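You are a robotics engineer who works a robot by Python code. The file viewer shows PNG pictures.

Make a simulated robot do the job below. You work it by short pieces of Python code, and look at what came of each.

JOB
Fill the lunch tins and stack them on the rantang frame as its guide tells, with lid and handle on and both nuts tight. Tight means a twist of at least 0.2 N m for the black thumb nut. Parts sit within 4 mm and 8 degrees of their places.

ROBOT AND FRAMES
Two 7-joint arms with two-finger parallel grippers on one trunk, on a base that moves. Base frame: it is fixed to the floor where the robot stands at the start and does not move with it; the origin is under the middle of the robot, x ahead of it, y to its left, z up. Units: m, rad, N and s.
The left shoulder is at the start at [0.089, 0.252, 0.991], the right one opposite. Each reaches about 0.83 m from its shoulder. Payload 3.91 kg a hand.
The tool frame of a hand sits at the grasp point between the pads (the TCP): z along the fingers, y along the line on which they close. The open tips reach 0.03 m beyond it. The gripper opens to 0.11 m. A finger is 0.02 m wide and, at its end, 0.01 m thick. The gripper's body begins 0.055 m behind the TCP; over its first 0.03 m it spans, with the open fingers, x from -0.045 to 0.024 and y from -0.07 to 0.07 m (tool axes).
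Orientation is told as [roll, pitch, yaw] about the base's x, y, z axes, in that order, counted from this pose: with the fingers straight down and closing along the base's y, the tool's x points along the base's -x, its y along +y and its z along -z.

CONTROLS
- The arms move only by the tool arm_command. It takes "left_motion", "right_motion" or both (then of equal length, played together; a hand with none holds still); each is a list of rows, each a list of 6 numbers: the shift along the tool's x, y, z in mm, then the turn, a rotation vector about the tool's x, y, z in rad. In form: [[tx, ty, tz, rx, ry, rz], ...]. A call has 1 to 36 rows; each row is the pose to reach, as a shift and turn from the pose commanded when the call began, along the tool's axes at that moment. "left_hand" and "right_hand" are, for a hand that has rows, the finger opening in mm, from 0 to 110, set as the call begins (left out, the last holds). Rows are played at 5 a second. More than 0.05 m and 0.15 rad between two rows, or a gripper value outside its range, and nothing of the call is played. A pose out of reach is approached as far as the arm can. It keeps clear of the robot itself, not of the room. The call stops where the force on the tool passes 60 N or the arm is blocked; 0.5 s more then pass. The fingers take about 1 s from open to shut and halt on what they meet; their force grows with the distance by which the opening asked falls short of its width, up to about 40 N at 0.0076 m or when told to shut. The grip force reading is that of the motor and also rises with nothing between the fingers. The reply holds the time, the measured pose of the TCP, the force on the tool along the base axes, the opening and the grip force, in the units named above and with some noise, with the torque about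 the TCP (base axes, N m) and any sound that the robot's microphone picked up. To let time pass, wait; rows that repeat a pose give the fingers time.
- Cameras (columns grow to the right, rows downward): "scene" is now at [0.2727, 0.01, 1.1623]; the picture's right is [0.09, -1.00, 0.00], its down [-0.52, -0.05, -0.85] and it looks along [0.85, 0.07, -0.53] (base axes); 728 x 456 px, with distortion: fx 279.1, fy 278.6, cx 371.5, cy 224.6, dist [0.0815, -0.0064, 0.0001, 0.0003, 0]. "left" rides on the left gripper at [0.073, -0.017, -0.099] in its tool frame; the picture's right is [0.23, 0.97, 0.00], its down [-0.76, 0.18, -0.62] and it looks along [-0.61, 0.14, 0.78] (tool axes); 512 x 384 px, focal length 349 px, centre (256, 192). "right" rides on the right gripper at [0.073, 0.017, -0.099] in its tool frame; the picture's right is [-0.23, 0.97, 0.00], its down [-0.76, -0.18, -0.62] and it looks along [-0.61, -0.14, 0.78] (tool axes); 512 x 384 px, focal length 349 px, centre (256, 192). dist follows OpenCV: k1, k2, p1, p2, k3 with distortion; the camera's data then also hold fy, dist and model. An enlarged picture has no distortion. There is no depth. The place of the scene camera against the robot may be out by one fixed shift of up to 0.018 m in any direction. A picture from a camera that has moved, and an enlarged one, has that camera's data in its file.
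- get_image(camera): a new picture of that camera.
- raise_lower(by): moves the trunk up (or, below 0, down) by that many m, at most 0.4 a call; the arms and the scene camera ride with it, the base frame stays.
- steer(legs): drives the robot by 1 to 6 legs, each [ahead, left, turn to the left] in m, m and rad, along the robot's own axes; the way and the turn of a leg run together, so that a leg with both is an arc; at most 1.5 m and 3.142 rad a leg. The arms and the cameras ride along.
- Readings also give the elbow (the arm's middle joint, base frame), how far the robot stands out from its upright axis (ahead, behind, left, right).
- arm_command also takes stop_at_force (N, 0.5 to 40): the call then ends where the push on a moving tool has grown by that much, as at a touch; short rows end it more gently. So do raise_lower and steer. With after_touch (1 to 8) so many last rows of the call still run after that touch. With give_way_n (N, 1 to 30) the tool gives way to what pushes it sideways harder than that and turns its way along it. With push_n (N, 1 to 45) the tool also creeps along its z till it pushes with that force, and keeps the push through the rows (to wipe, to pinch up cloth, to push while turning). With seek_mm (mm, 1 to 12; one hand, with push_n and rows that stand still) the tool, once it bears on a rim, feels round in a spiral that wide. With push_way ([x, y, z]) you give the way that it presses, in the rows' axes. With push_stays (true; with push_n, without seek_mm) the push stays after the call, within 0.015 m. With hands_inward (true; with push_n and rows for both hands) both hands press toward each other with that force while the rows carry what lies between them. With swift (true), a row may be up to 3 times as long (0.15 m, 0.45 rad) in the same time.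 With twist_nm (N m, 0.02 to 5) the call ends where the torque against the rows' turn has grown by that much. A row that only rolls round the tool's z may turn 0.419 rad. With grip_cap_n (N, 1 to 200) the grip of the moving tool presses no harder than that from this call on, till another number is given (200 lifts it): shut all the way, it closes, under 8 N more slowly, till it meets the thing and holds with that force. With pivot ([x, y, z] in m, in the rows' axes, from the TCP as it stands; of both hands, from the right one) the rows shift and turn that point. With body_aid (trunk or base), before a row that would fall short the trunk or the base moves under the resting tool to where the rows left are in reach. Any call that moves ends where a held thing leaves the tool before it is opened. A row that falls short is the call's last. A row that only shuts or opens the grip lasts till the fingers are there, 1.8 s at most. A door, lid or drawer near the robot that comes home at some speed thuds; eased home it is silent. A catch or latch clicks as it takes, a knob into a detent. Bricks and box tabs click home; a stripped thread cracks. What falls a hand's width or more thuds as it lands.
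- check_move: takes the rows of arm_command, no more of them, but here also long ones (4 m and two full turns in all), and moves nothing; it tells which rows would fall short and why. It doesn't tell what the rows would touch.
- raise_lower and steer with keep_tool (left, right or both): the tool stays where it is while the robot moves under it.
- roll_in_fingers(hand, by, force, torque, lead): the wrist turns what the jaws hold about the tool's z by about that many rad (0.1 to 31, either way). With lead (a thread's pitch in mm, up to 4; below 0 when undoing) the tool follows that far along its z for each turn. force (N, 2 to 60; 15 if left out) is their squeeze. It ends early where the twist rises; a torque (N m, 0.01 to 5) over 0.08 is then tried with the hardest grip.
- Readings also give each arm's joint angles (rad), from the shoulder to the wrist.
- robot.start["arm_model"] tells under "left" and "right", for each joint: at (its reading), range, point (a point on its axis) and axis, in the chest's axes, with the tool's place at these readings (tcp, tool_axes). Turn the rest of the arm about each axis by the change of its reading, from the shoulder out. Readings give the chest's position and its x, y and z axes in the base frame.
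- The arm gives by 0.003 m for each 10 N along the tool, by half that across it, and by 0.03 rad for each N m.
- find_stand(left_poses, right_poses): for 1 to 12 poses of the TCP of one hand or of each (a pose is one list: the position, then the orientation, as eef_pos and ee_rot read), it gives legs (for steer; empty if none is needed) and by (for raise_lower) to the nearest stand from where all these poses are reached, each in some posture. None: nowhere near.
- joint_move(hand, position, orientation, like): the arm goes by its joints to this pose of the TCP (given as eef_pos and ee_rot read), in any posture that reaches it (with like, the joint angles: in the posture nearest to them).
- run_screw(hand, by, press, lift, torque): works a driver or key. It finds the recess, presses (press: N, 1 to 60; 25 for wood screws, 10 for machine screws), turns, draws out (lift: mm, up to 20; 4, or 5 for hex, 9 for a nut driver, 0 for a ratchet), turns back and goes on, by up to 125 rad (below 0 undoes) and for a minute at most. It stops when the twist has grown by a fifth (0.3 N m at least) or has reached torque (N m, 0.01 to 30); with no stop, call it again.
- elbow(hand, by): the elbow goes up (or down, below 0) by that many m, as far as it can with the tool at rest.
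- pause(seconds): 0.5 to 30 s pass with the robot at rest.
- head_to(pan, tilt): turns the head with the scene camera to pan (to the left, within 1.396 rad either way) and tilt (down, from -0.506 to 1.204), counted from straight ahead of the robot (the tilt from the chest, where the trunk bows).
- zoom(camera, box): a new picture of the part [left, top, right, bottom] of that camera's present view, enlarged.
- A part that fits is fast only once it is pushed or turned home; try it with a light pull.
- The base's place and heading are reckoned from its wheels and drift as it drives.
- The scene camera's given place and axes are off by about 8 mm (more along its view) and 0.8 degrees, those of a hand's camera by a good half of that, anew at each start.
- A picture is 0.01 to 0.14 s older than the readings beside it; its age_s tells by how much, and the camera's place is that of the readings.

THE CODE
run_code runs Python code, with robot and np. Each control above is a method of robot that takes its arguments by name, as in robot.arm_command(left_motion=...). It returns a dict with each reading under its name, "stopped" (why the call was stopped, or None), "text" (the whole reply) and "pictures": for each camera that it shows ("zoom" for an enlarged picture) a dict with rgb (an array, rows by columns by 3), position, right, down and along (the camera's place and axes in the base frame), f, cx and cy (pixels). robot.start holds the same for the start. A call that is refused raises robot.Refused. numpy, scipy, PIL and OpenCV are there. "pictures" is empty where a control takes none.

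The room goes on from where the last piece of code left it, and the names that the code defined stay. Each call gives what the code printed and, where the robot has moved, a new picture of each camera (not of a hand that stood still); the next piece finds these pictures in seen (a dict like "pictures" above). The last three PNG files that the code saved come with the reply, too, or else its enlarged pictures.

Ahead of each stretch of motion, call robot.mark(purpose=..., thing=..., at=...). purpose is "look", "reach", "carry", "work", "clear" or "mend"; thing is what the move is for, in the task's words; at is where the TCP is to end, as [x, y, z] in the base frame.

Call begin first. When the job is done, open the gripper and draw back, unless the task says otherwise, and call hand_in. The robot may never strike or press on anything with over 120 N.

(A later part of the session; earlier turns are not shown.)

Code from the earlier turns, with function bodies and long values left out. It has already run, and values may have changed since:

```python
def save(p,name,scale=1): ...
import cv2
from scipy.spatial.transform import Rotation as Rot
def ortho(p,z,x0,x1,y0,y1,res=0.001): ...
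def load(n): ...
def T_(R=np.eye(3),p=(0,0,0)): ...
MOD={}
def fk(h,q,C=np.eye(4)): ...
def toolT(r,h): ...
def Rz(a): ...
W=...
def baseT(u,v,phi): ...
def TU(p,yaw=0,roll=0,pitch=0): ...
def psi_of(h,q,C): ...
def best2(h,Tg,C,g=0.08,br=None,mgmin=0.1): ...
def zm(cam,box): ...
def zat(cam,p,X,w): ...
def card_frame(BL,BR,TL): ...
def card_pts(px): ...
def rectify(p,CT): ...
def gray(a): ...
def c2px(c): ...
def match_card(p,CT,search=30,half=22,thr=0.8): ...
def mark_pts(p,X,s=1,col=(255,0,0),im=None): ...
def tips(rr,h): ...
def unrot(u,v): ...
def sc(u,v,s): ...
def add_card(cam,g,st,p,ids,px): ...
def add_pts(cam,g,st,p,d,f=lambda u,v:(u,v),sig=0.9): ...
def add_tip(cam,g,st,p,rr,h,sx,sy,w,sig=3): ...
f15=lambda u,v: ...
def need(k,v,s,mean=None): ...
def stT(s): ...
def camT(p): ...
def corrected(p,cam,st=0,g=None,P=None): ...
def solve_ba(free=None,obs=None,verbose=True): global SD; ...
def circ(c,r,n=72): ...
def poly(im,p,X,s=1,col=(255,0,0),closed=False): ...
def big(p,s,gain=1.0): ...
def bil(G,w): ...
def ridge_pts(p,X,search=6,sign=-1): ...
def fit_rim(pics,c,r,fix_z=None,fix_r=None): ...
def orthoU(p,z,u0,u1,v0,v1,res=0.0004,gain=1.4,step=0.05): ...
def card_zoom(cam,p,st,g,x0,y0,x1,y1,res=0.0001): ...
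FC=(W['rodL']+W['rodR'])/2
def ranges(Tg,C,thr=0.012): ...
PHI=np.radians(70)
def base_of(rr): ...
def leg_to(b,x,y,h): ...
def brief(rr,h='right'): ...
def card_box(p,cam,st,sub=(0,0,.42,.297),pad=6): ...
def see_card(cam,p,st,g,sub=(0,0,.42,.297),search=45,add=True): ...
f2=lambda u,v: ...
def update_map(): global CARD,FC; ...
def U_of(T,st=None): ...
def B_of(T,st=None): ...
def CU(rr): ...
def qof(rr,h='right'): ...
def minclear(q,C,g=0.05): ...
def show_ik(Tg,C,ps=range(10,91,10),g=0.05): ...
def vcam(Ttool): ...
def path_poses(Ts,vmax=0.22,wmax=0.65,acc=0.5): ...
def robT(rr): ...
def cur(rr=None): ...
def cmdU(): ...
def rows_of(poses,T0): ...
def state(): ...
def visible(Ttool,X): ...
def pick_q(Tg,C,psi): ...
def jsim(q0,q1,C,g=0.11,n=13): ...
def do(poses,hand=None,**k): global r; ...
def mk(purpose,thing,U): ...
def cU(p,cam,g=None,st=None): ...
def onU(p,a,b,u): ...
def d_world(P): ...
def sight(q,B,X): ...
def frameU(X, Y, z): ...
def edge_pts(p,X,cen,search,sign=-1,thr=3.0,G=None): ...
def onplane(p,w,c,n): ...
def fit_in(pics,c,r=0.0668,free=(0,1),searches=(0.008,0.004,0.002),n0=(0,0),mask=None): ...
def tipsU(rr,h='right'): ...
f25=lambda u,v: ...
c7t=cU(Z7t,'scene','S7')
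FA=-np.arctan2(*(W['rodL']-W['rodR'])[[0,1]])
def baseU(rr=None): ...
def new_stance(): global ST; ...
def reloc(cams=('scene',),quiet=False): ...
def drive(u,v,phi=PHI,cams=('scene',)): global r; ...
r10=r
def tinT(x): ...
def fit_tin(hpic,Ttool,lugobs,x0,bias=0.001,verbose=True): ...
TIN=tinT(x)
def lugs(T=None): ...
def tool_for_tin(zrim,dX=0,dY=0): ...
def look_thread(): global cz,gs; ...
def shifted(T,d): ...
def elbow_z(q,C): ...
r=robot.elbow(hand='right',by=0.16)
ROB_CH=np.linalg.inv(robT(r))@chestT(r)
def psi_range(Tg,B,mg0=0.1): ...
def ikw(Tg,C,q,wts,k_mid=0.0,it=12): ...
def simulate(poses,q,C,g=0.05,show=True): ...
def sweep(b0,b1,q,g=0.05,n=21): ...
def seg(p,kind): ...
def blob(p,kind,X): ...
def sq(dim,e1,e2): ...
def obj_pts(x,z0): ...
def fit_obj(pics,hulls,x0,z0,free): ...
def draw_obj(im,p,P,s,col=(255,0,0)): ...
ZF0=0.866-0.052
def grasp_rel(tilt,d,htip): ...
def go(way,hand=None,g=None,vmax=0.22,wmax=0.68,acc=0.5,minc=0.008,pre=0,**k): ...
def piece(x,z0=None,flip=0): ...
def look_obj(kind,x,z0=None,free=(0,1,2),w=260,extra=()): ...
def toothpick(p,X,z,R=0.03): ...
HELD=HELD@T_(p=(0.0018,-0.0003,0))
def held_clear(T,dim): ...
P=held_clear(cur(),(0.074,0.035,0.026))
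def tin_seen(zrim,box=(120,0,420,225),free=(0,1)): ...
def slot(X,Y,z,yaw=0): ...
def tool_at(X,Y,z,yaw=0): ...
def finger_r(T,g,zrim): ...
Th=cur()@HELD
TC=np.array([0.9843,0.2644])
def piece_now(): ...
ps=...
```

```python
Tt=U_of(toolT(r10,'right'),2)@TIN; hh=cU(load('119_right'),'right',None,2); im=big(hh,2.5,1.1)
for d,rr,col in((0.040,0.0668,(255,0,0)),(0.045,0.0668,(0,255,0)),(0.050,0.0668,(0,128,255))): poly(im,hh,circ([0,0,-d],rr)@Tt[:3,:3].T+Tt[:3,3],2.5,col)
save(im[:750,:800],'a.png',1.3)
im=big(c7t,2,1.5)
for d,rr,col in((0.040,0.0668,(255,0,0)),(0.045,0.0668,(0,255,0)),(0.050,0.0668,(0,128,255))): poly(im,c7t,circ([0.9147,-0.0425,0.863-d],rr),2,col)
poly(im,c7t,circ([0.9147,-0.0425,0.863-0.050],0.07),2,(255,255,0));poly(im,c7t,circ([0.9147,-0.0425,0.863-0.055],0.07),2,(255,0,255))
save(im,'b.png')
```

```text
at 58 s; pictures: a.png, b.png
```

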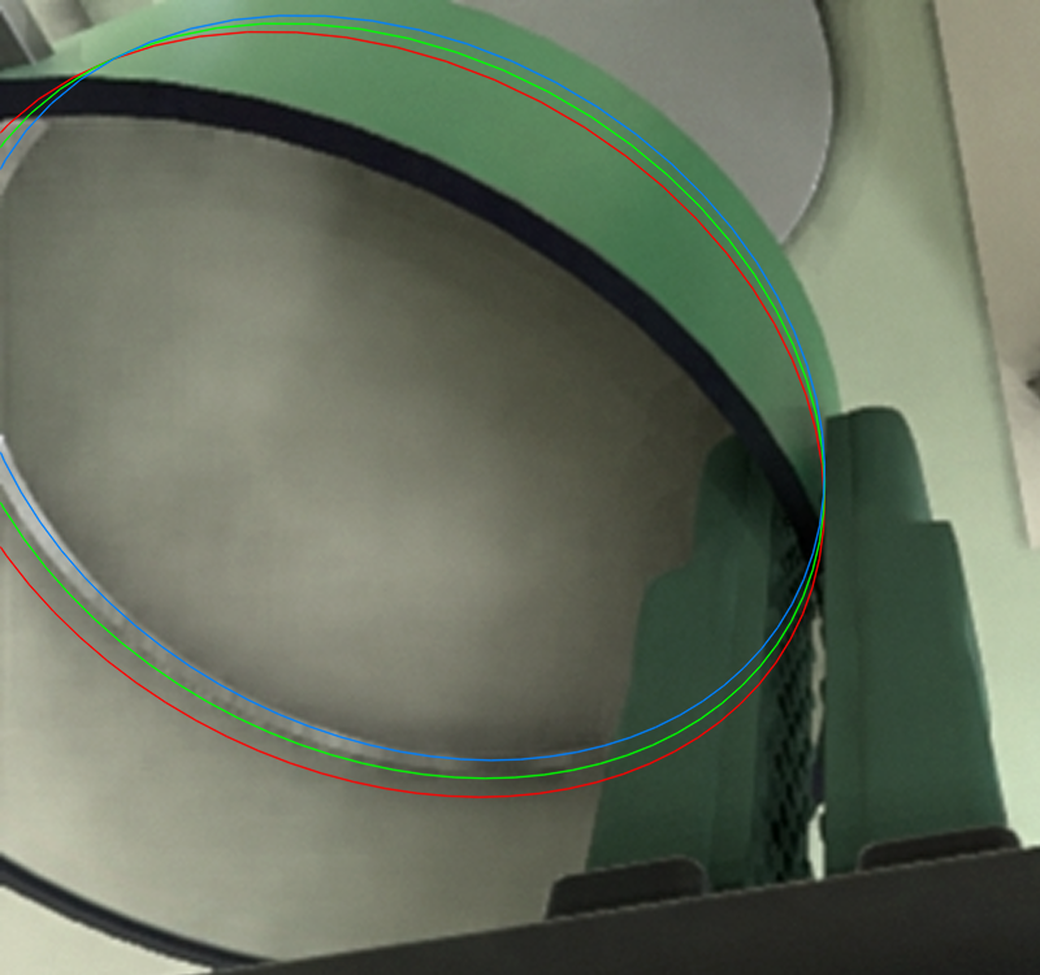

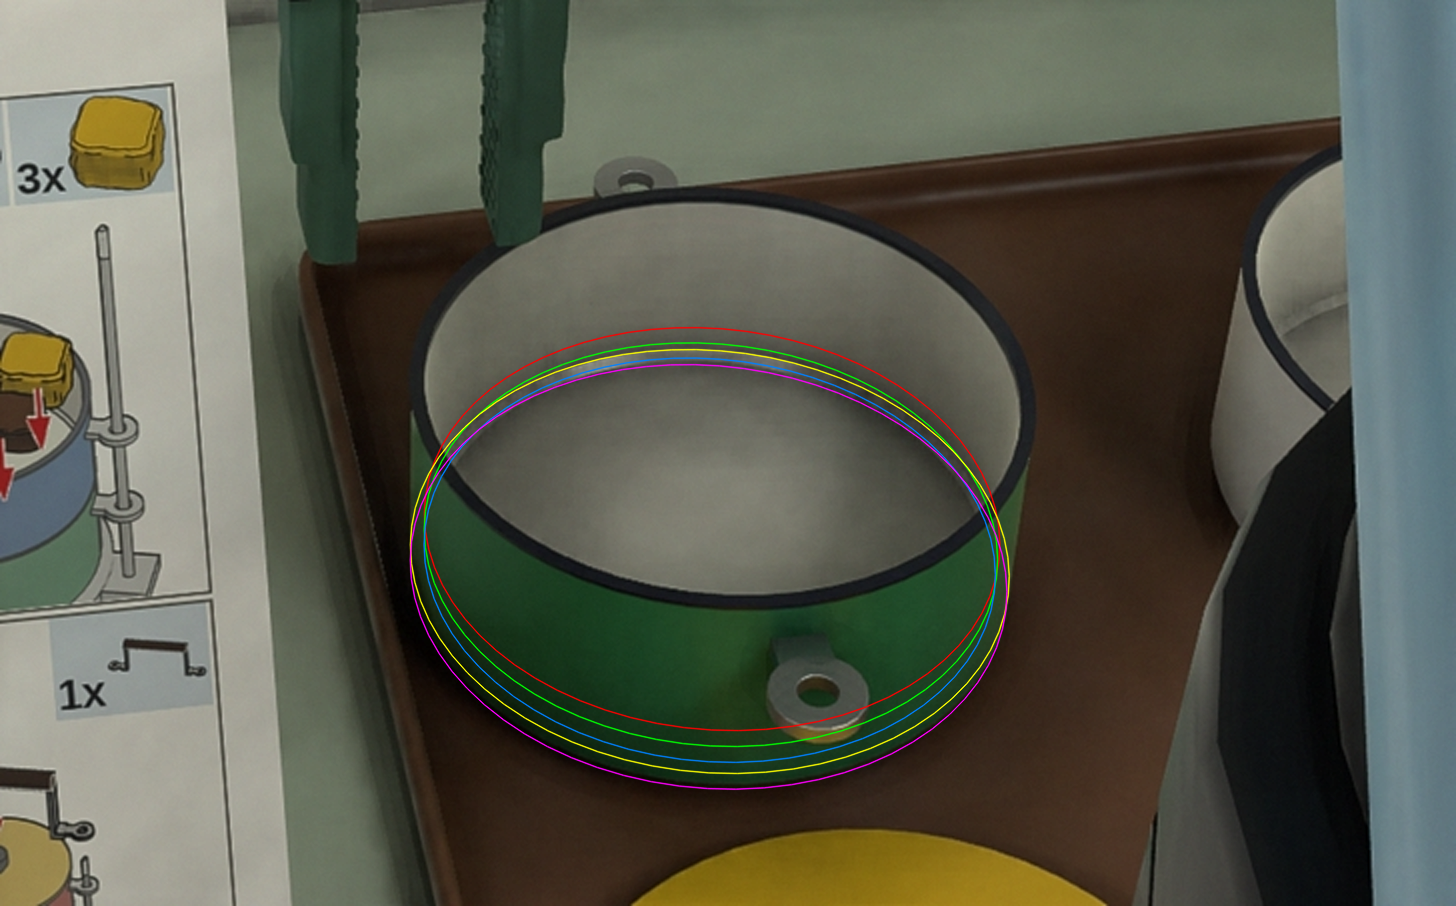

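```python
ZTRAY=0.806; ZF0=0.8185; PARC=[0.074,0.035,0.028,0.55,0.15]
T=cur(); TR=TU((0.925,0.26,1.035),0.0,0,-0.05)
mk('clear','green parcel',TR)
do([T],hand=77)
go([shifted(T,[-0.008,0,0.025]),shifted(T,[-0.02,0,0.07]),TU((0.95,0.263,1.0),FA,0,-0.12),TR],vmax=0.18,acc=0.35)
x=tin_seen(0.8665); TC=x[:2]
def parcel_in_tin(Y,z=None):
    z=cU(zm('right',(140,10,400,205)),'right'); c,a,l=toothpick(z,(slot(0,Y,ZF0+0.028))[:3,3],ZF0+0.028,0.02); D=np.linalg.inv(slot(0,0,0))@[*c,0,1]; print('  parcel Y %.1f X %.1f angle %.1f len %.1f'%(D[0]*1000,-D[1]*1000,np.degrees(a-np.pi/2-FA),l*1000))
parcel_in_tin(0.036)
```

```text
t 58.5 stopped None | tcp [0.8726, 0.5543, 0.862] [0.005, -0.255, 0.291] F [-0.8, -1.3, 0.1] Tq [0.04, -0.02, 0.0] grip 0.0771 0.0 q [0.216, 1.908, -0.958, 1.464, 2.026, -0.44, 0.841] base [0.1032, 0.3499, 1.528]
   > right joints allow a turn about the tool's z of: [2.618, -3.84]
  U tcp [1.0054 0.2666 0.862 ] rpy [ 0.005 -0.255 -0.017] psi 26 clear ('rodL', 0.024, 'hand')
 plan 8 rows, worst ('guide', 0.014, 'hand') psi 35 
t 60.5 stopped None | tcp [0.7975, 0.5226, 1.0347] [0.002, -0.047, 0.312] F [-0.8, 0.1, -0.2] Tq [0.0, 0.0, -0.03] grip 0.0771 0.1 q [0.602, 2.328, -1.1, 1.763, 2.337, -0.845, 0.597] base [0.1032, 0.3499, 1.528]
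   > right joints allow a turn about the tool's z of: [2.793, -3.84]
  U tcp [0.9243 0.2592 1.0347] rpy [ 0.002 -0.047  0.004] psi 33 clear ('shelf', 0.048, 'fore')
   fit [0.9834 0.2656 0.8665 0.0668 0.     0.    ] med 0.18 n [169]
   vs map mm [-2.2  1. ]
  parcel Y 36.7 X -2.4 angle 0.7 len 31.7
at 61 s; pictures: scene, right, a.png
```

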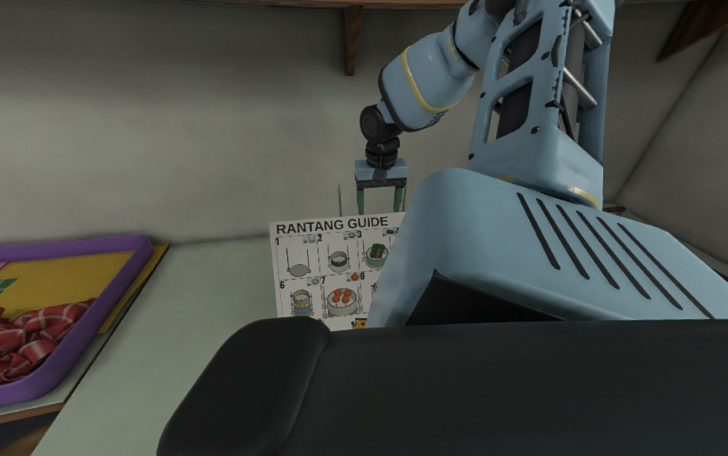

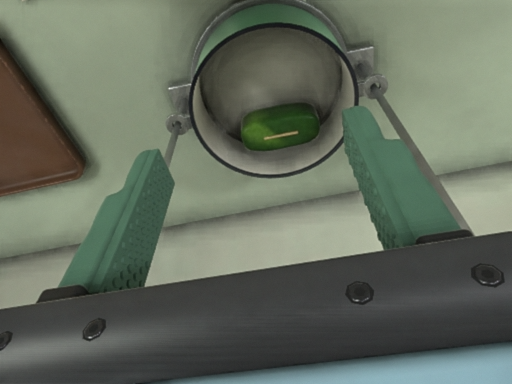

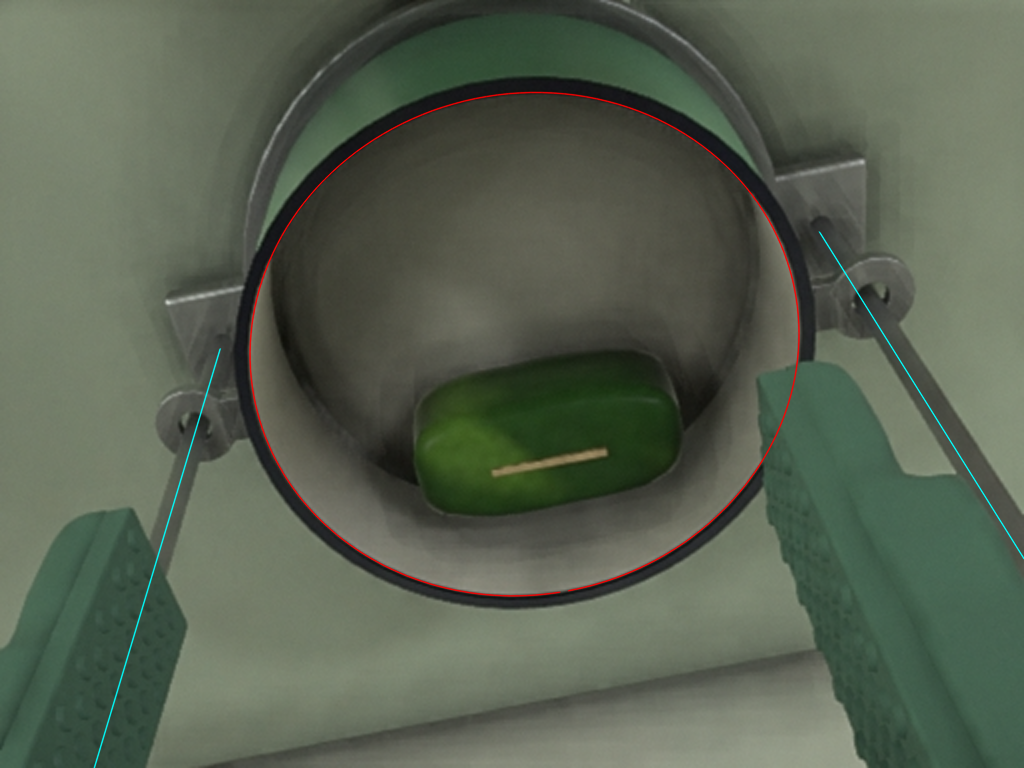

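```python
def quiet_sim(ps,q,C,g):
    L=MOD['right']['lim']; mg=9; okk=True; worst=9
    for T in ps:
        q,ok=ikw(T,C,q,[1]*7,0.4); okk&=ok; mg=min(mg,np.min(np.minimum(q-L[:,0],L[:,1]-q))); worst=min(worst,minclear(q,C,g)[1])
        if not ok: break
    return q,okk,mg,worst
def try_stands(Tg,stands,back=None,g=0.08,up=0.06):
    Trob=np.linalg.inv(U_of(robT(r)))@cur(); b0=baseU()
    for v,phi in stands:
        B=baseT(0.212,v,np.radians(phi)); C=B@ROB_CH; T0=B@Trob
        ps=path_poses([T0,shifted(Tg,[0,0,up+0.04]),Tg]); q,ok,mg,w=quiet_sim(ps,qof(r),C,g)
        if not ok: print(v,phi,'fails'); continue
        p1=np.degrees(psi_of('right',q,C)); Tb=T0 if back is None else B@back
        q2,ok2,mg2,w2=quiet_sim(path_poses([Tg,shifted(Tg,[0,0,up+0.04]),Tb]),q,C,g)
        print(v,phi,'rows',len(ps),'psi %.0f -> %.0f'%(p1,np.degrees(psi_of('right',q2,C))),ok2,'margin %.2f %.2f clear %.3f'%(mg,mg2,min(w,w2)),'q4 %.2f'%q[3],'from',T0[:2,3].round(2))
xB=np.array([0.6915,-0.4535,1.19,*PARC]); xA=np.array([0.7267,-0.358,0.2,*PARC])
GF=grasp_rel(0.28,0.007,0.008)
try_stands(piece(xB)@GF,[(v,p) for p in(55,45,35,25) for v in(0.1,0.0,-0.1,-0.2)])
```

```text
0.1 55 rows 14 psi 36 -> 45 True margin 0.12 0.12 clear 0.075 q4 1.02 from [ 0.89 -0.13]
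0.0 55 rows 12 psi 26 -> 42 True margin 0.09 0.10 clear 0.076 q4 1.49 from [ 0.89 -0.23]
-0.1 55 rows 11 psi 23 -> 42 True margin 0.08 0.09 clear 0.076 q4 1.81 from [ 0.89 -0.33]
-0.2 55 rows 10 psi 24 -> 45 True margin 0.11 0.12 clear 0.076 q4 2.03 from [ 0.89 -0.43]
0.1 45 rows 11 psi 29 -> 48 True margin 0.23 0.25 clear 0.115 q4 1.15 from [ 0.84 -0.24]
0.0 45 rows 10 psi 27 -> 45 True margin 0.22 0.22 clear 0.115 q4 1.56 from [ 0.84 -0.34]
-0.1 45 rows 9 psi 28 -> 44 True margin 0.21 0.22 clear 0.116 q4 1.84 from [ 0.84 -0.44]
-0.2 45 rows 9 psi 32 -> 46 True margin 0.21 0.24 clear 0.067 q4 2.02 from [ 0.84 -0.54]
0.1 35 rows 9 psi 30 -> 48 True margin 0.25 0.32 clear 0.165 q4 1.21 from [ 0.77 -0.35]
0.0 35 rows 8 psi 33 -> 43 True margin 0.25 0.29 clear 0.165 q4 1.57 from [ 0.77 -0.45]
-0.1 35 rows 8 psi 38 -> 42 True margin 0.24 0.28 clear 0.100 q4 1.82 from [ 0.77 -0.55]
-0.2 35 rows 10 psi 48 -> 45 True margin 0.23 0.29 clear -0.002 q4 1.97 from [ 0.77 -0.65]
0.1 25 rows 9 psi 46 -> 40 True margin 0.26 0.27 clear 0.185 q4 1.19 from [ 0.69 -0.44]
0.0 25 rows 9 psi 49 -> 41 True margin 0.25 0.28 clear 0.127 q4 1.53 from [ 0.69 -0.54]
-0.1 25 rows 10 psi 60 -> 42 True margin 0.24 0.29 clear 0.026 q4 1.75 from [ 0.69 -0.64]
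-0.2 25 rows 12 psi 47 -> 51 True margin 0.24 0.33 clear -0.081 q4 1.87 from [ 0.69 -0.74]
at 61 s; pictures: none, as the robot has not moved
```

```python
def sweep(b0,b1,q,g=0.05,n=41):
    leg=leg_to(b0,*b1); out=[]
    for s in np.linspace(0,1,n):
        th=leg[2]*s; D=Rz(b0[2]+th/2)[:2,:2]@np.array(leg[:2])*s*np.sinc(th/2/np.pi); B=baseT(b0[0]+D[0],b0[1]+D[1],b0[2]+th)
        out.append((minclear(q,B@ROB_CH,g),round(B[0,3],3),fk('right',q,B@ROB_CH)[0][:3,3].round(3)))
    w=min(out,key=lambda o:o[0][1]); print(' sweep worst',w[0],w[2],'max base u',max(o[1] for o in out),'tool end',out[-1][2]); return w[0][1],max(o[1] for o in out)
w,mu=sweep(baseU(),(0.205,0.05,np.radians(40)),qof(r),0.078)
mk('reach','green parcel',piece(xB)@GF)
if w>0.02 and mu<0.228: gs=drive(0.205,0.05,np.radians(40))
```

```text
sweep worst ('rodR', 0.038, 'hand') [0.926 0.134 1.031] max base u 0.224 tool end [ 0.802 -0.346  1.031]
leg [-0.2144 -0.1439 -0.5216]
t 63.0 stopped None | tcp [0.8621, -0.0934, 1.0337] [-0.002, -0.047, -0.211] F [0.1, -0.4, 0.0] Tq [-0.03, 0.01, -0.02] grip 0.0771 0.0 q [0.6, 2.327, -1.1, 1.761, 2.337, -0.846, 0.595] base [0.1749, 0.1095, 1.003]
scene S107 card matches 40
rms 0.55 n 40 bad []
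('st', 5) [ 4.3  5.2 -4.8] +- [0.8 1.  1.3]
  base [0.2053 0.0557 0.6982]
  U tcp [ 0.8    -0.3441  1.0337] rpy [-0.002 -0.047 -0.516] psi 33 clear ('shelf', 0.144, 'fore')
at 63 s; pictures: scene, right, left, 184_zoom.png
```

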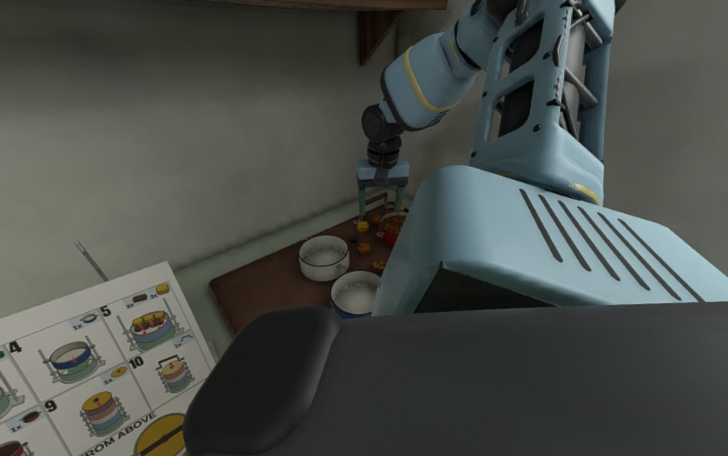

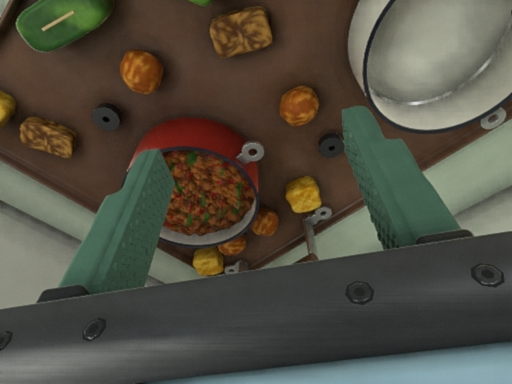

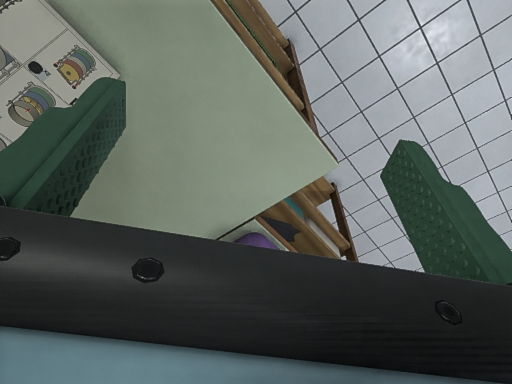

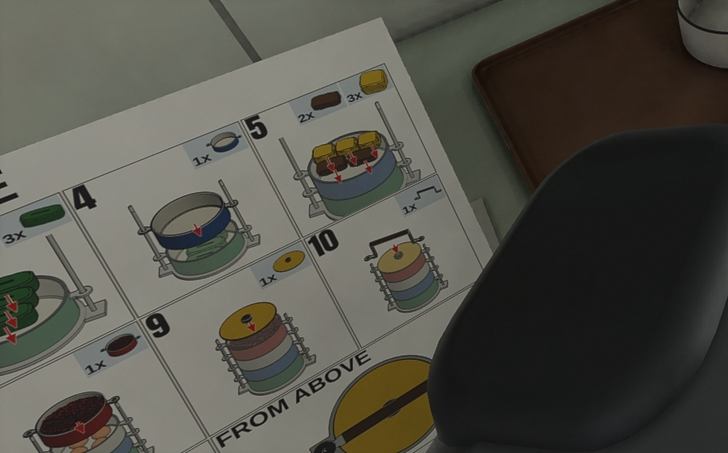

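```python
r13=r; H13=cU(seen['right'],'right'); h13a=cU(zm('right',[0,0,200,170]),'right'); h13b=cU(zm('right',[160,0,360,150]),'right'); h13c=cU(zm('right',[150,130,350,280]),'right')
print(toothpick(h13a,[0.6915,-0.4535,0.834],0.834))
save(orthoU(H13,0.826,0.64,1.06,-0.66,-0.14,0.0004,1.3),'a.png'); save(big(h13c,2.2,1.3),'b.png')
```

```text
(array([ 0.6939, -0.4504]), 1.247, 0.032)
at 63 s; pictures: a.png, b.png
```

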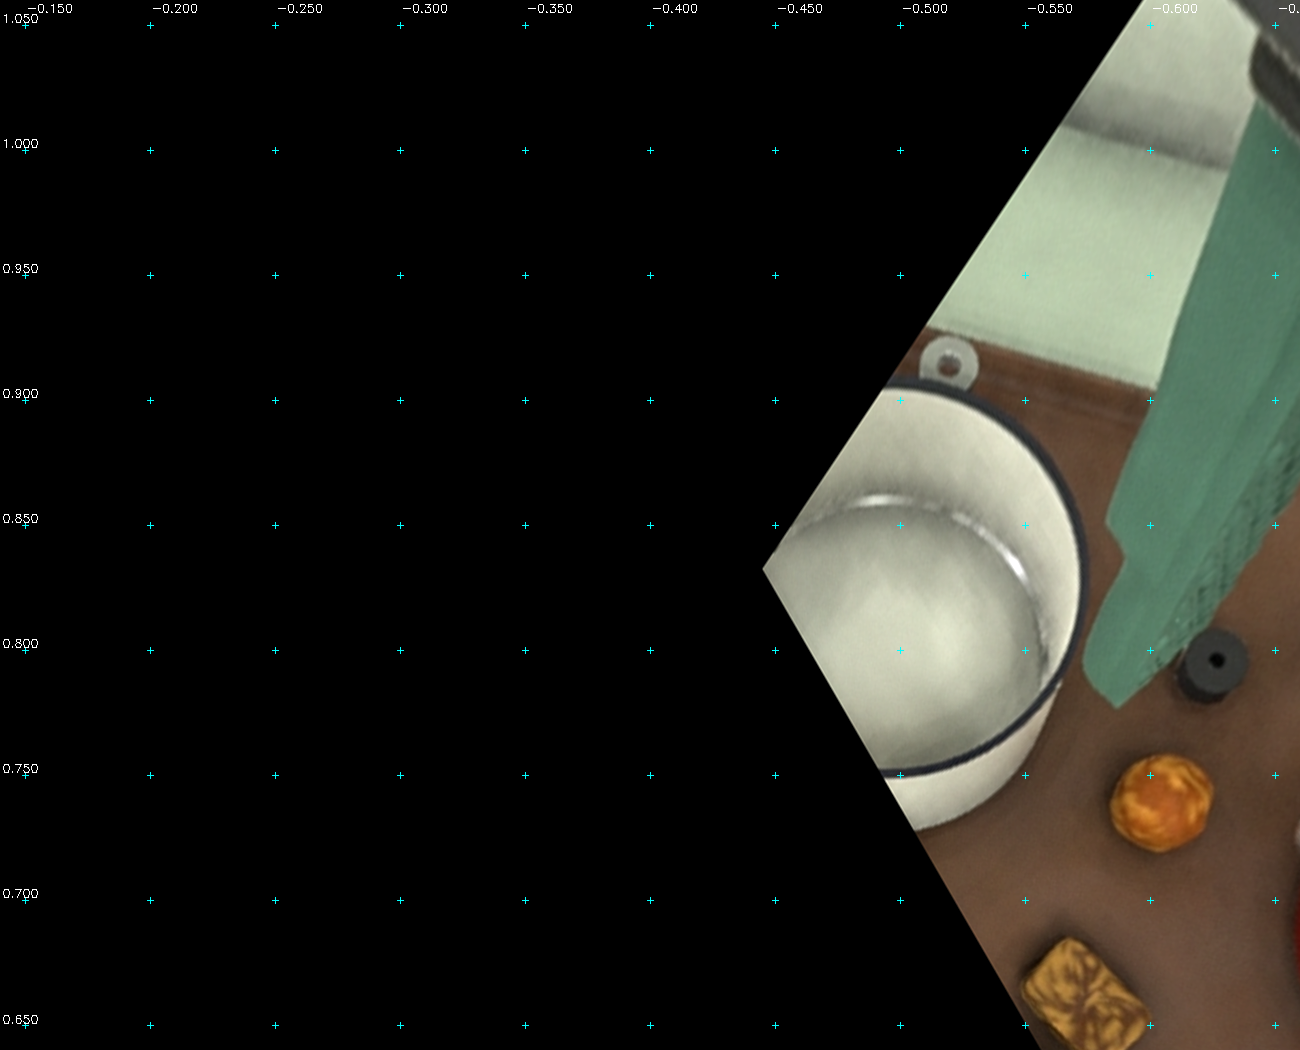

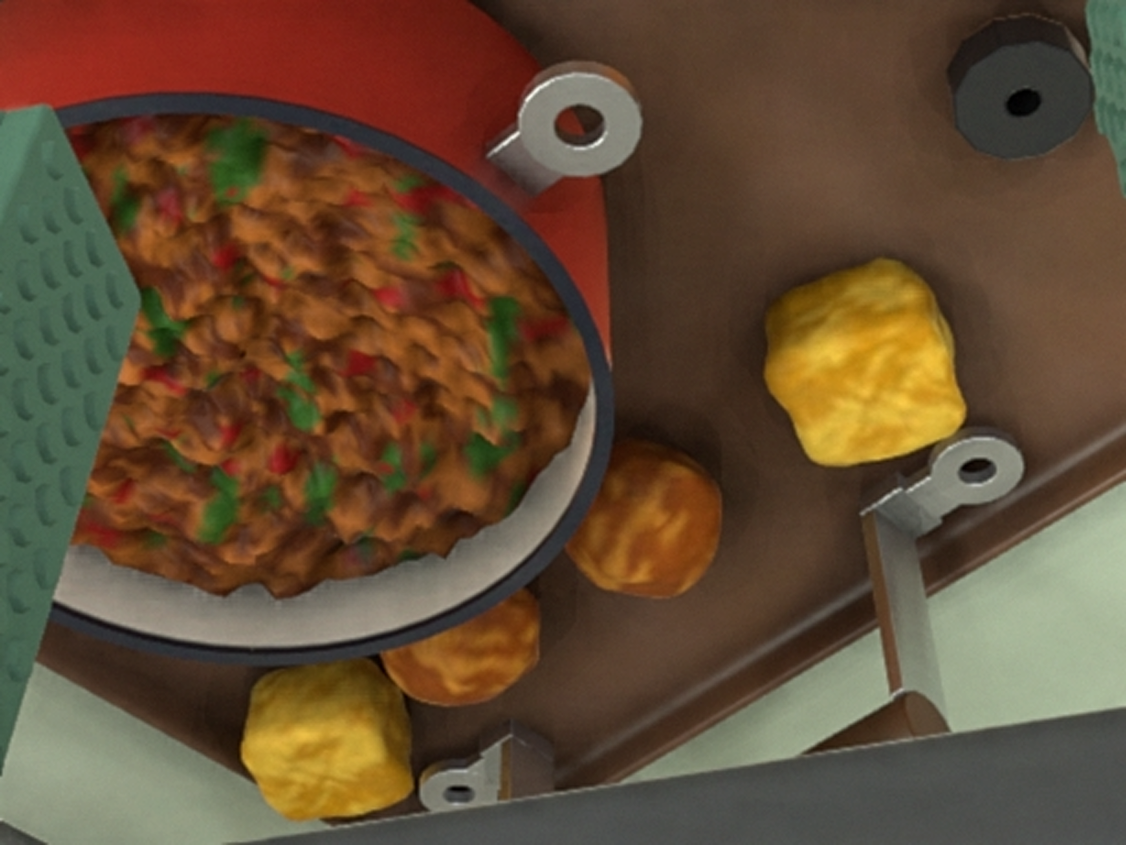

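```python
def orthoT(p,z,u0,u1,v0,v1,res=0.0004,gain=1.3,step=0.05):
    im=np.clip(ortho(p,z,u0,u1,v0,v1,res)*float(gain),0,255).astype(np.uint8)
    for u in np.arange(np.ceil(u0/step)*step,u1,step):
        for v in np.arange(np.ceil(v0/step)*step,v1,step): cv2.drawMarker(im,(int(round((v1-v)/res)),int(round((u1-u)/res))),(0,255,255),cv2.MARKER_CROSS,7,1)
        cv2.putText(im,'%.3f'%u,(2,int((u1-u)/res)-2),0,0.4,(255,255,255),1)
    for v in np.arange(np.ceil(v0/step)*step,v1,step): cv2.putText(im,'%.3f'%v,(int((v1-v)/res)+2,12),0,0.4,(255,255,255),1)
    return im
save(orthoT(H13,0.826,0.64,1.06,-0.66,-0.14),'b.png')
xB[:3]=[0.6939,-0.4504,1.247]; GF=grasp_rel(0.28,0.007,0.0095); Tg=piece(xB)@GF
go([shifted(Tg,[0.03,0.02,0.11]),shifted(Tg,[0.003,0,0.045])],hand=88)
z=look_obj('green',xB,w=360); tp=toothpick(z,[xB[0],xB[1],0.834],0.834,0.02); print(tp)
im=big(z,2,1.2); draw_obj(im,z,obj_pts(xB,ZTRAY),2); save(im,'a.png')
```

```text
plan 8 rows, worst ('shelf', 0.146, 'fore') psi 30 
t 65.0 stopped None | tcp [0.8087, -0.2257, 0.8913] [0.006, 0.279, -0.017] F [0.9, -0.5, -1.3] Tq [-0.04, -0.01, -0.03] grip 0.0883 0.1 q [0.848, 2.009, -1.637, 1.431, 2.431, -0.977, 0.003] base [0.1748, 0.1093, 1.003]
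   > right joints allow a turn about the tool's z of: [3.142, -3.142]
  U tcp [ 0.7093 -0.4543  0.8913] rpy [ 0.006  0.279 -0.322] psi 26 clear ('wall', 0.191, 'wrist')
(array([ 0.693 , -0.4491]), 1.2464, 0.0321)
at 65 s; pictures: scene, right, b.png, a.png
```

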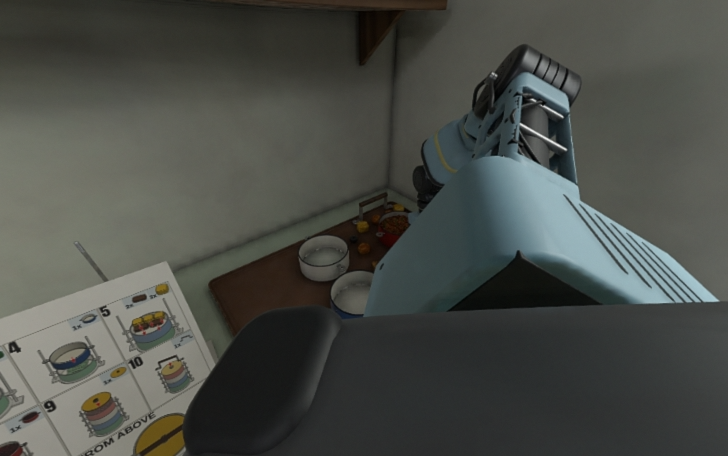

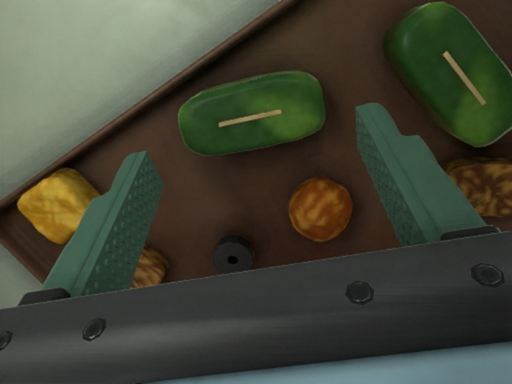

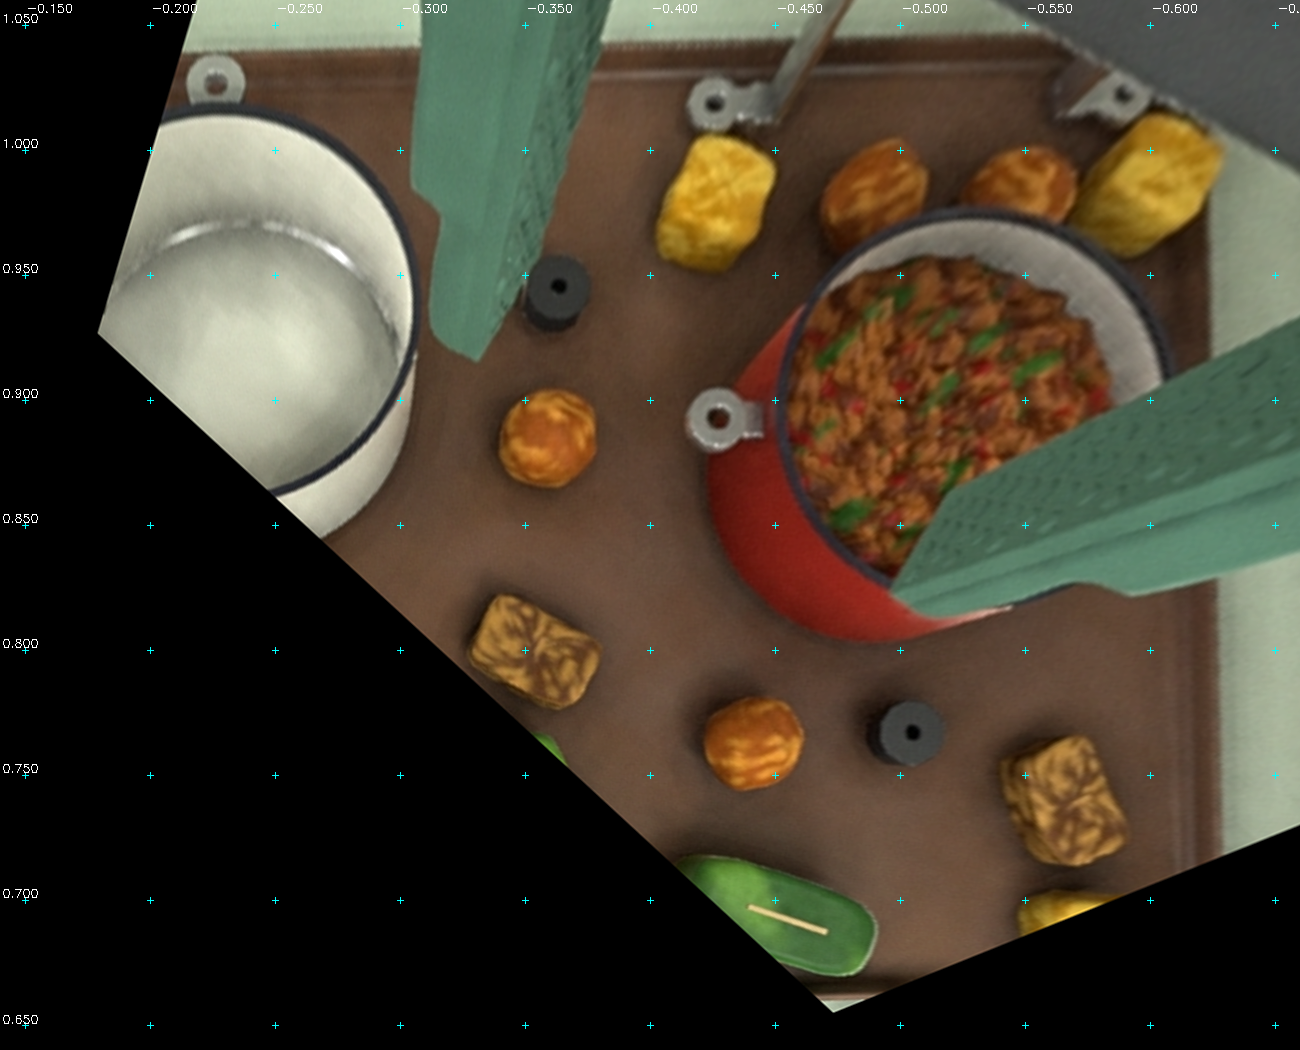

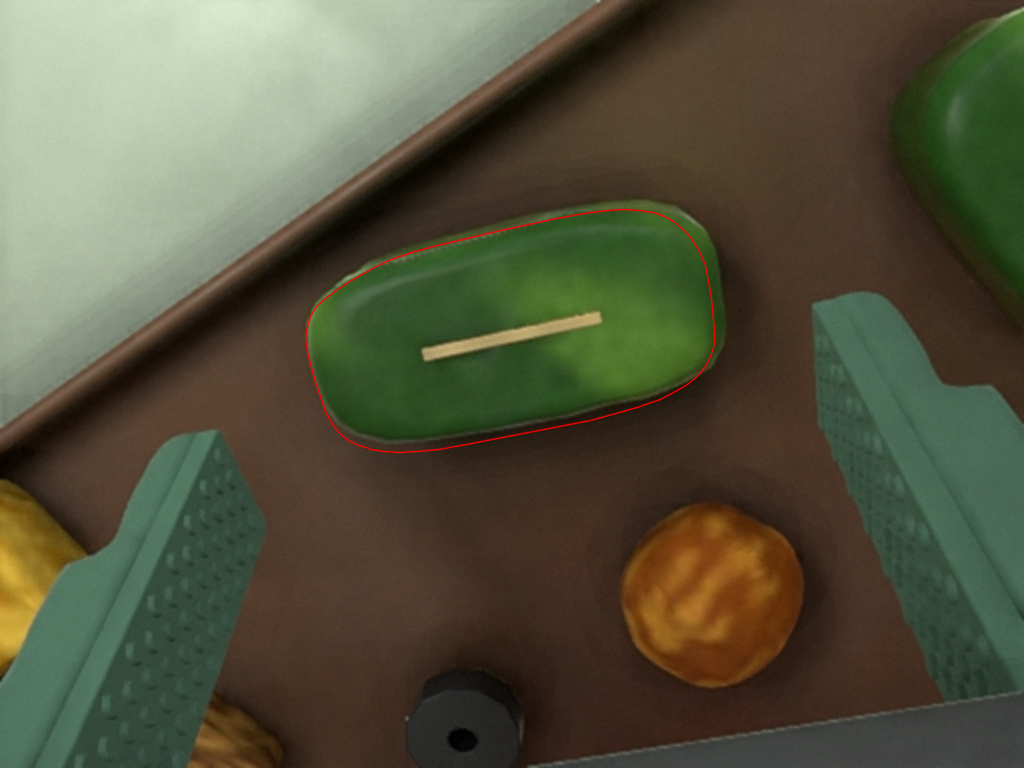

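```python
xB[:3]=[0.693,-0.4491,1.2464]; Tg=piece(xB)@GF
go([shifted(Tg,[0.001,0,0.02]),Tg],vmax=0.1,acc=0.3,hand=84)
do([Tg,Tg],hand=0,grip_cap_n=14)
zz=look_obj('green',xB,w=240); c_,a_,l_=toothpick(zz,[xB[0],xB[1],0.834],0.834,0.02); print(c_,a_,l_)
HELD=np.linalg.inv(cur())@piece([c_[0],c_[1],a_]); print(HELD[:3,3]); HELD[1,3]=0; IM_GRASP=robot.get_image(camera='right')['pictures']['right']['rgb']
def via_stand(Tframe,stand): return U_of(robT(r))@np.linalg.inv(baseT(*stand))@Tframe
STF=(0.21,0.385,PHI); TR=TU((0.925,0.264,1.035),0.0,0,0.08); Tc=via_stand(TR,STF); print(Tc[:3,3])
mk('carry','green parcel',(slot(0,-0.037,ZF0)@GF))
go([shifted(cur(),[0.004,0,0.06]),Tc])
save(np.hstack([IM_GRASP,robot.get_image(camera='right')['pictures']['right']['rgb']]),'a.png',1.5)
P=held_clear(TR,PARC[:3]); print('piece u range',P[:,0].min().round(3),P[:,0].max().round(3))
sweep(baseU(),STF,qof(r),0.07)
```

```text
plan 4 rows, worst ('wall', 0.193, 'wrist') psi 26 
t 66.4 stopped None | tcp [0.8059, -0.2277, 0.8477] [-0.003, 0.286, -0.018] F [-0.4, 0.1, -1.0] Tq [0.01, 0.01, -0.02] grip 0.0852 0.1 q [0.86, 1.906, -1.712, 1.372, 2.452, -0.911, -0.014] base [0.1748, 0.1093, 1.003]
   > right joints allow a turn about the tool's z of: [3.142, -3.142]
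  U tcp [ 0.706  -0.4553  0.8477] rpy [-0.003  0.286 -0.323] psi 23 clear ('wall', 0.192, 'wrist')
t 67.3 stopped None | tcp [0.8049, -0.2254, 0.8466] [0.001, 0.274, -0.026] F [1.0, 0.3, -0.1] Tq [0.01, 0.02, 0.0] grip 0.0752 0.0 q [0.86, 1.913, -1.712, 1.389, 2.452, -0.892, -0.002] base [0.1749, 0.1093, 1.003]
   > right joints allow a turn about the tool's z of: [3.142, -3.142]
  U tcp [ 0.7058 -0.4528  0.8466] rpy [ 0.001  0.274 -0.331] psi 23 clear ('wall', 0.194, 'wrist')
[ 0.6926 -0.4486] 1.2481 0.0322
[ 0.00233587 -0.00030693  0.04282947]
[ 0.76399704 -0.40676036  1.035     ]
 plan 7 rows, worst ('shelf', 0.157, 'wrist') psi 41 
t 69.3 stopped None | tcp [0.8483, -0.1621, 1.035] [0.003, 0.083, -0.217] F [1.0, -0.8, -0.5] Tq [-0.02, 0.01, 0.0] grip 0.0702 11.4 q [0.724, 2.307, -1.278, 1.618, 2.44, -1.023, 0.353] base [0.1749, 0.1093, 1.003]
   > right joints allow a turn about the tool's z of: [2.967, -3.665]
  U tcp [ 0.7662 -0.4055  1.035 ] rpy [ 0.003  0.083 -0.522] psi 33 clear ('shelf', 0.154, 'wrist')
piece u range 0.897 0.936
 sweep worst ('rodR', 0.036, 'hand') [0.925 0.165 1.034] max base u 0.229 tool end [0.926 0.27  1.034]
at 69 s; pictures: scene, right, a.png
```

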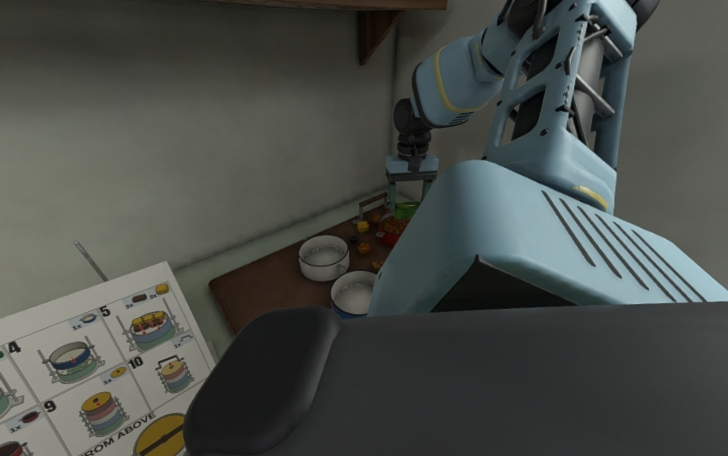

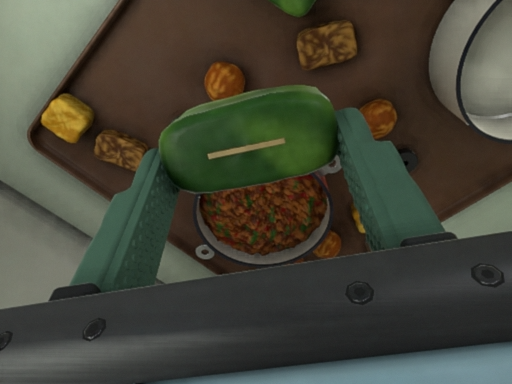

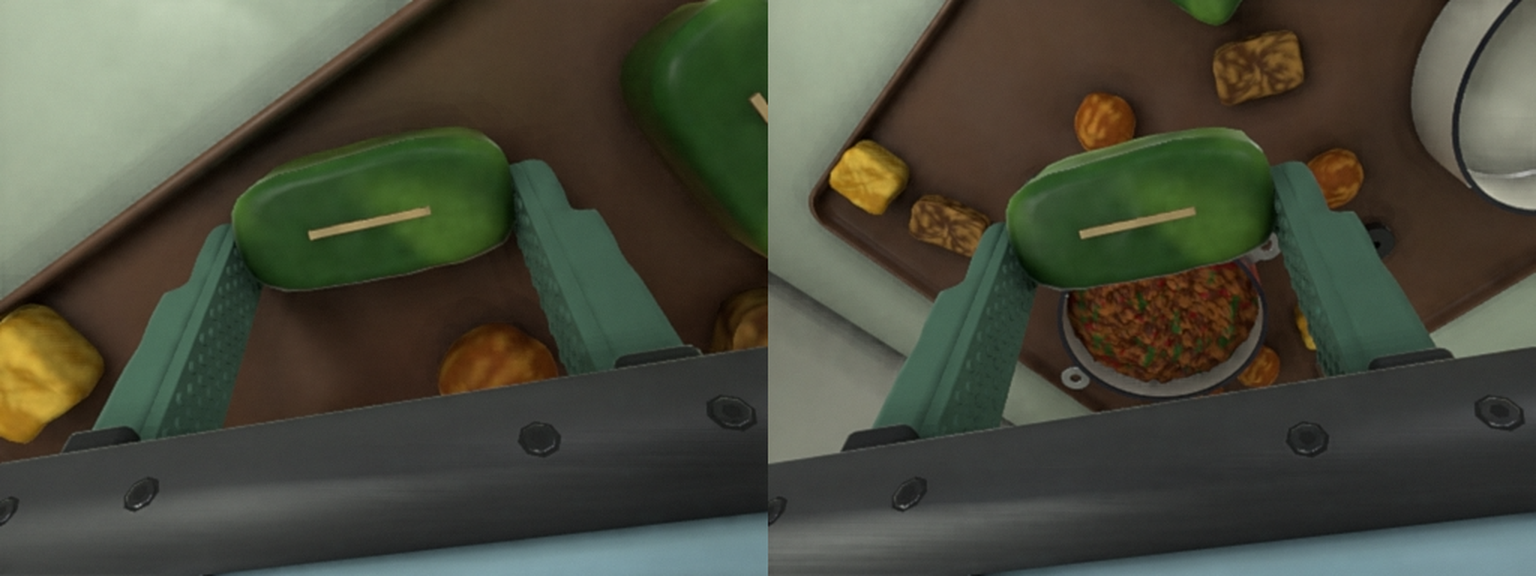

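```python
def grip(w,**k):
    global r
    r=robot.arm_command(right_motion=[[0,0,0,0,0,0]],right_hand=float(w),**k); brief(r)
gs=drive(*STF)
x=tin_seen(0.8665)
```

```text
leg [0.2758 0.1872 0.5236]
t 71.4 stopped None | tcp [0.8025, 0.5316, 1.0363] [-0.005, 0.083, 0.307] F [0.0, 0.0, -0.4] Tq [-0.03, 0.02, 0.03] grip 0.0702 11.5 q [0.719, 2.307, -1.276, 1.62, 2.436, -1.021, 0.354] base [0.0833, 0.4315, 1.528]
scene S108 card matches 30
rms 0.42 n 30 bad []
('st', 6) [-0.   2.5 -8.6] +- [1.3 1.3 1.8]
  base [0.2112 0.3882 1.2194]
  U tcp [0.9268 0.2651 1.0363] rpy [-0.005  0.083 -0.002] psi 33 clear ('shelf', 0.047, 'fore')
   fit [0.9836 0.265  0.8665 0.0668 0.     0.    ] med 0.12 n [118]
   vs map mm [-2.   0.4]
at 71 s; pictures: scene, right, left, a.png
```

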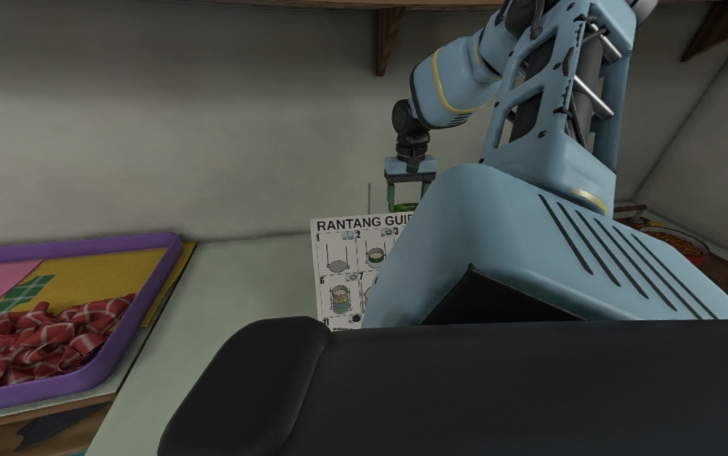

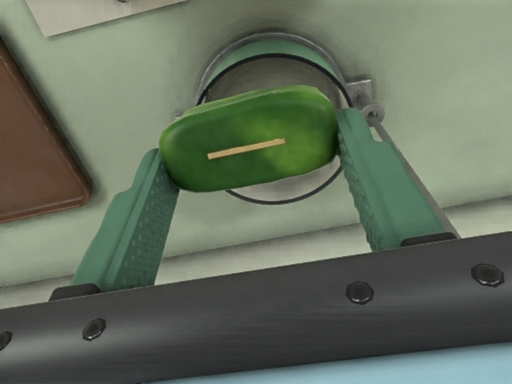

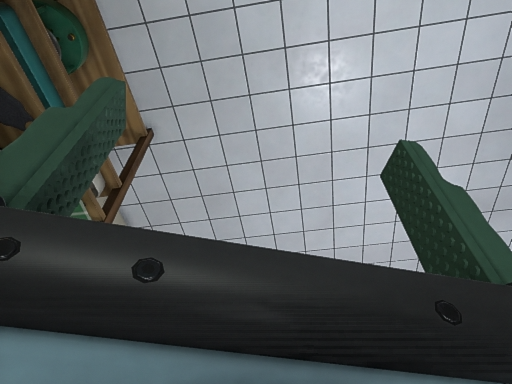

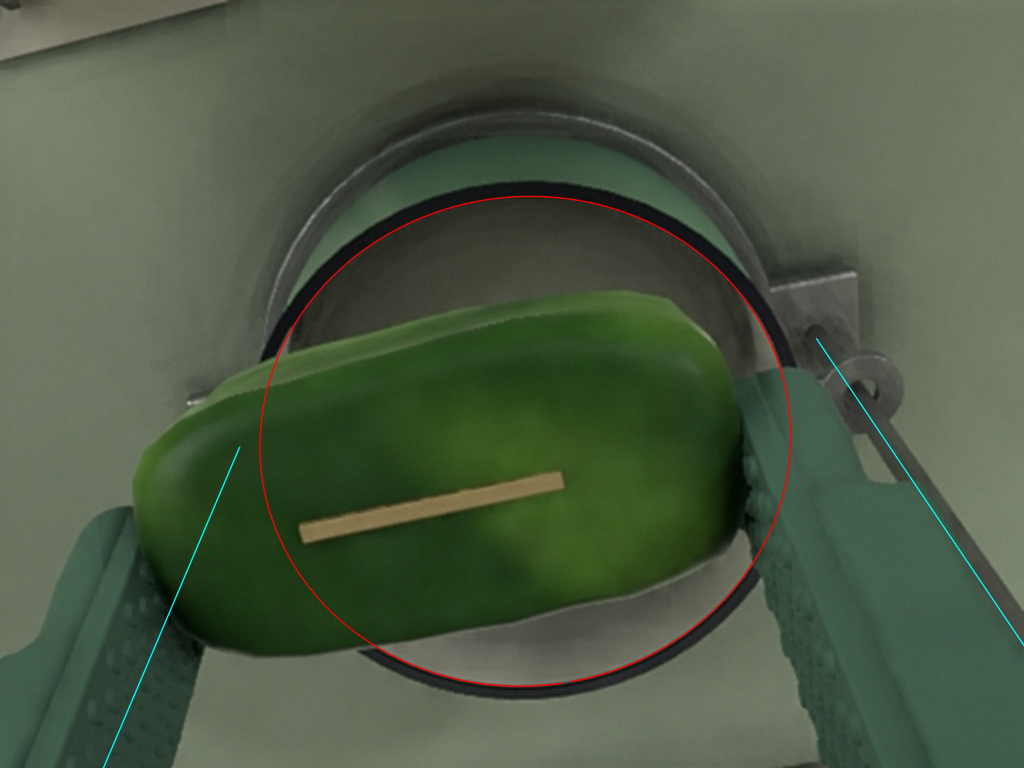

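```python
TC=np.array([0.9839,0.2648]); print(finger_r(tool_at(0,-0.037,ZF0),0.077,0.8665))
go([TU((0.955,0.265,1.0),FA,0,0.15),tool_at(0,-0.022,0.905),tool_at(0,-0.027,ZF0+0.03),tool_at(0,-0.029,ZF0+0.008)],vmax=0.15,acc=0.3)
x=tin_seen(0.8665,box=(0,0,512,384)); TC=x[:2]; piece_now()
```

```text
0.0656
 plan 9 rows, worst ('rodR', 0.018, 'fore') psi 37 
t 74.2 stopped None | tcp [0.842, 0.5431, 0.8678] [0.004, 0.275, 0.273] F [0.5, 0.8, -1.0] Tq [-0.02, 0.0, 0.0] grip 0.0702 11.5 q [0.675, 1.766, -1.333, 1.082, 2.468, -1.133, 0.237] base [0.0836, 0.431, 1.528]
   > right joints allow a turn about the tool's z of: [2.793, -3.316]
  U tcp [0.9679 0.264  0.8678] rpy [ 0.004  0.275 -0.036] psi 33 clear ('rodR', 0.02, 'fore')
   fit [0.9843 0.2654 0.8665 0.0668 0.     0.    ] med 0.14 n [91]
   vs map mm [-1.3  0.8]
  piece Y,-X,z [-0.0302 -0.0014  0.8272] rot [ 0.003  0.001 -0.003]
at 74 s; pictures: scene, right, a.png
```

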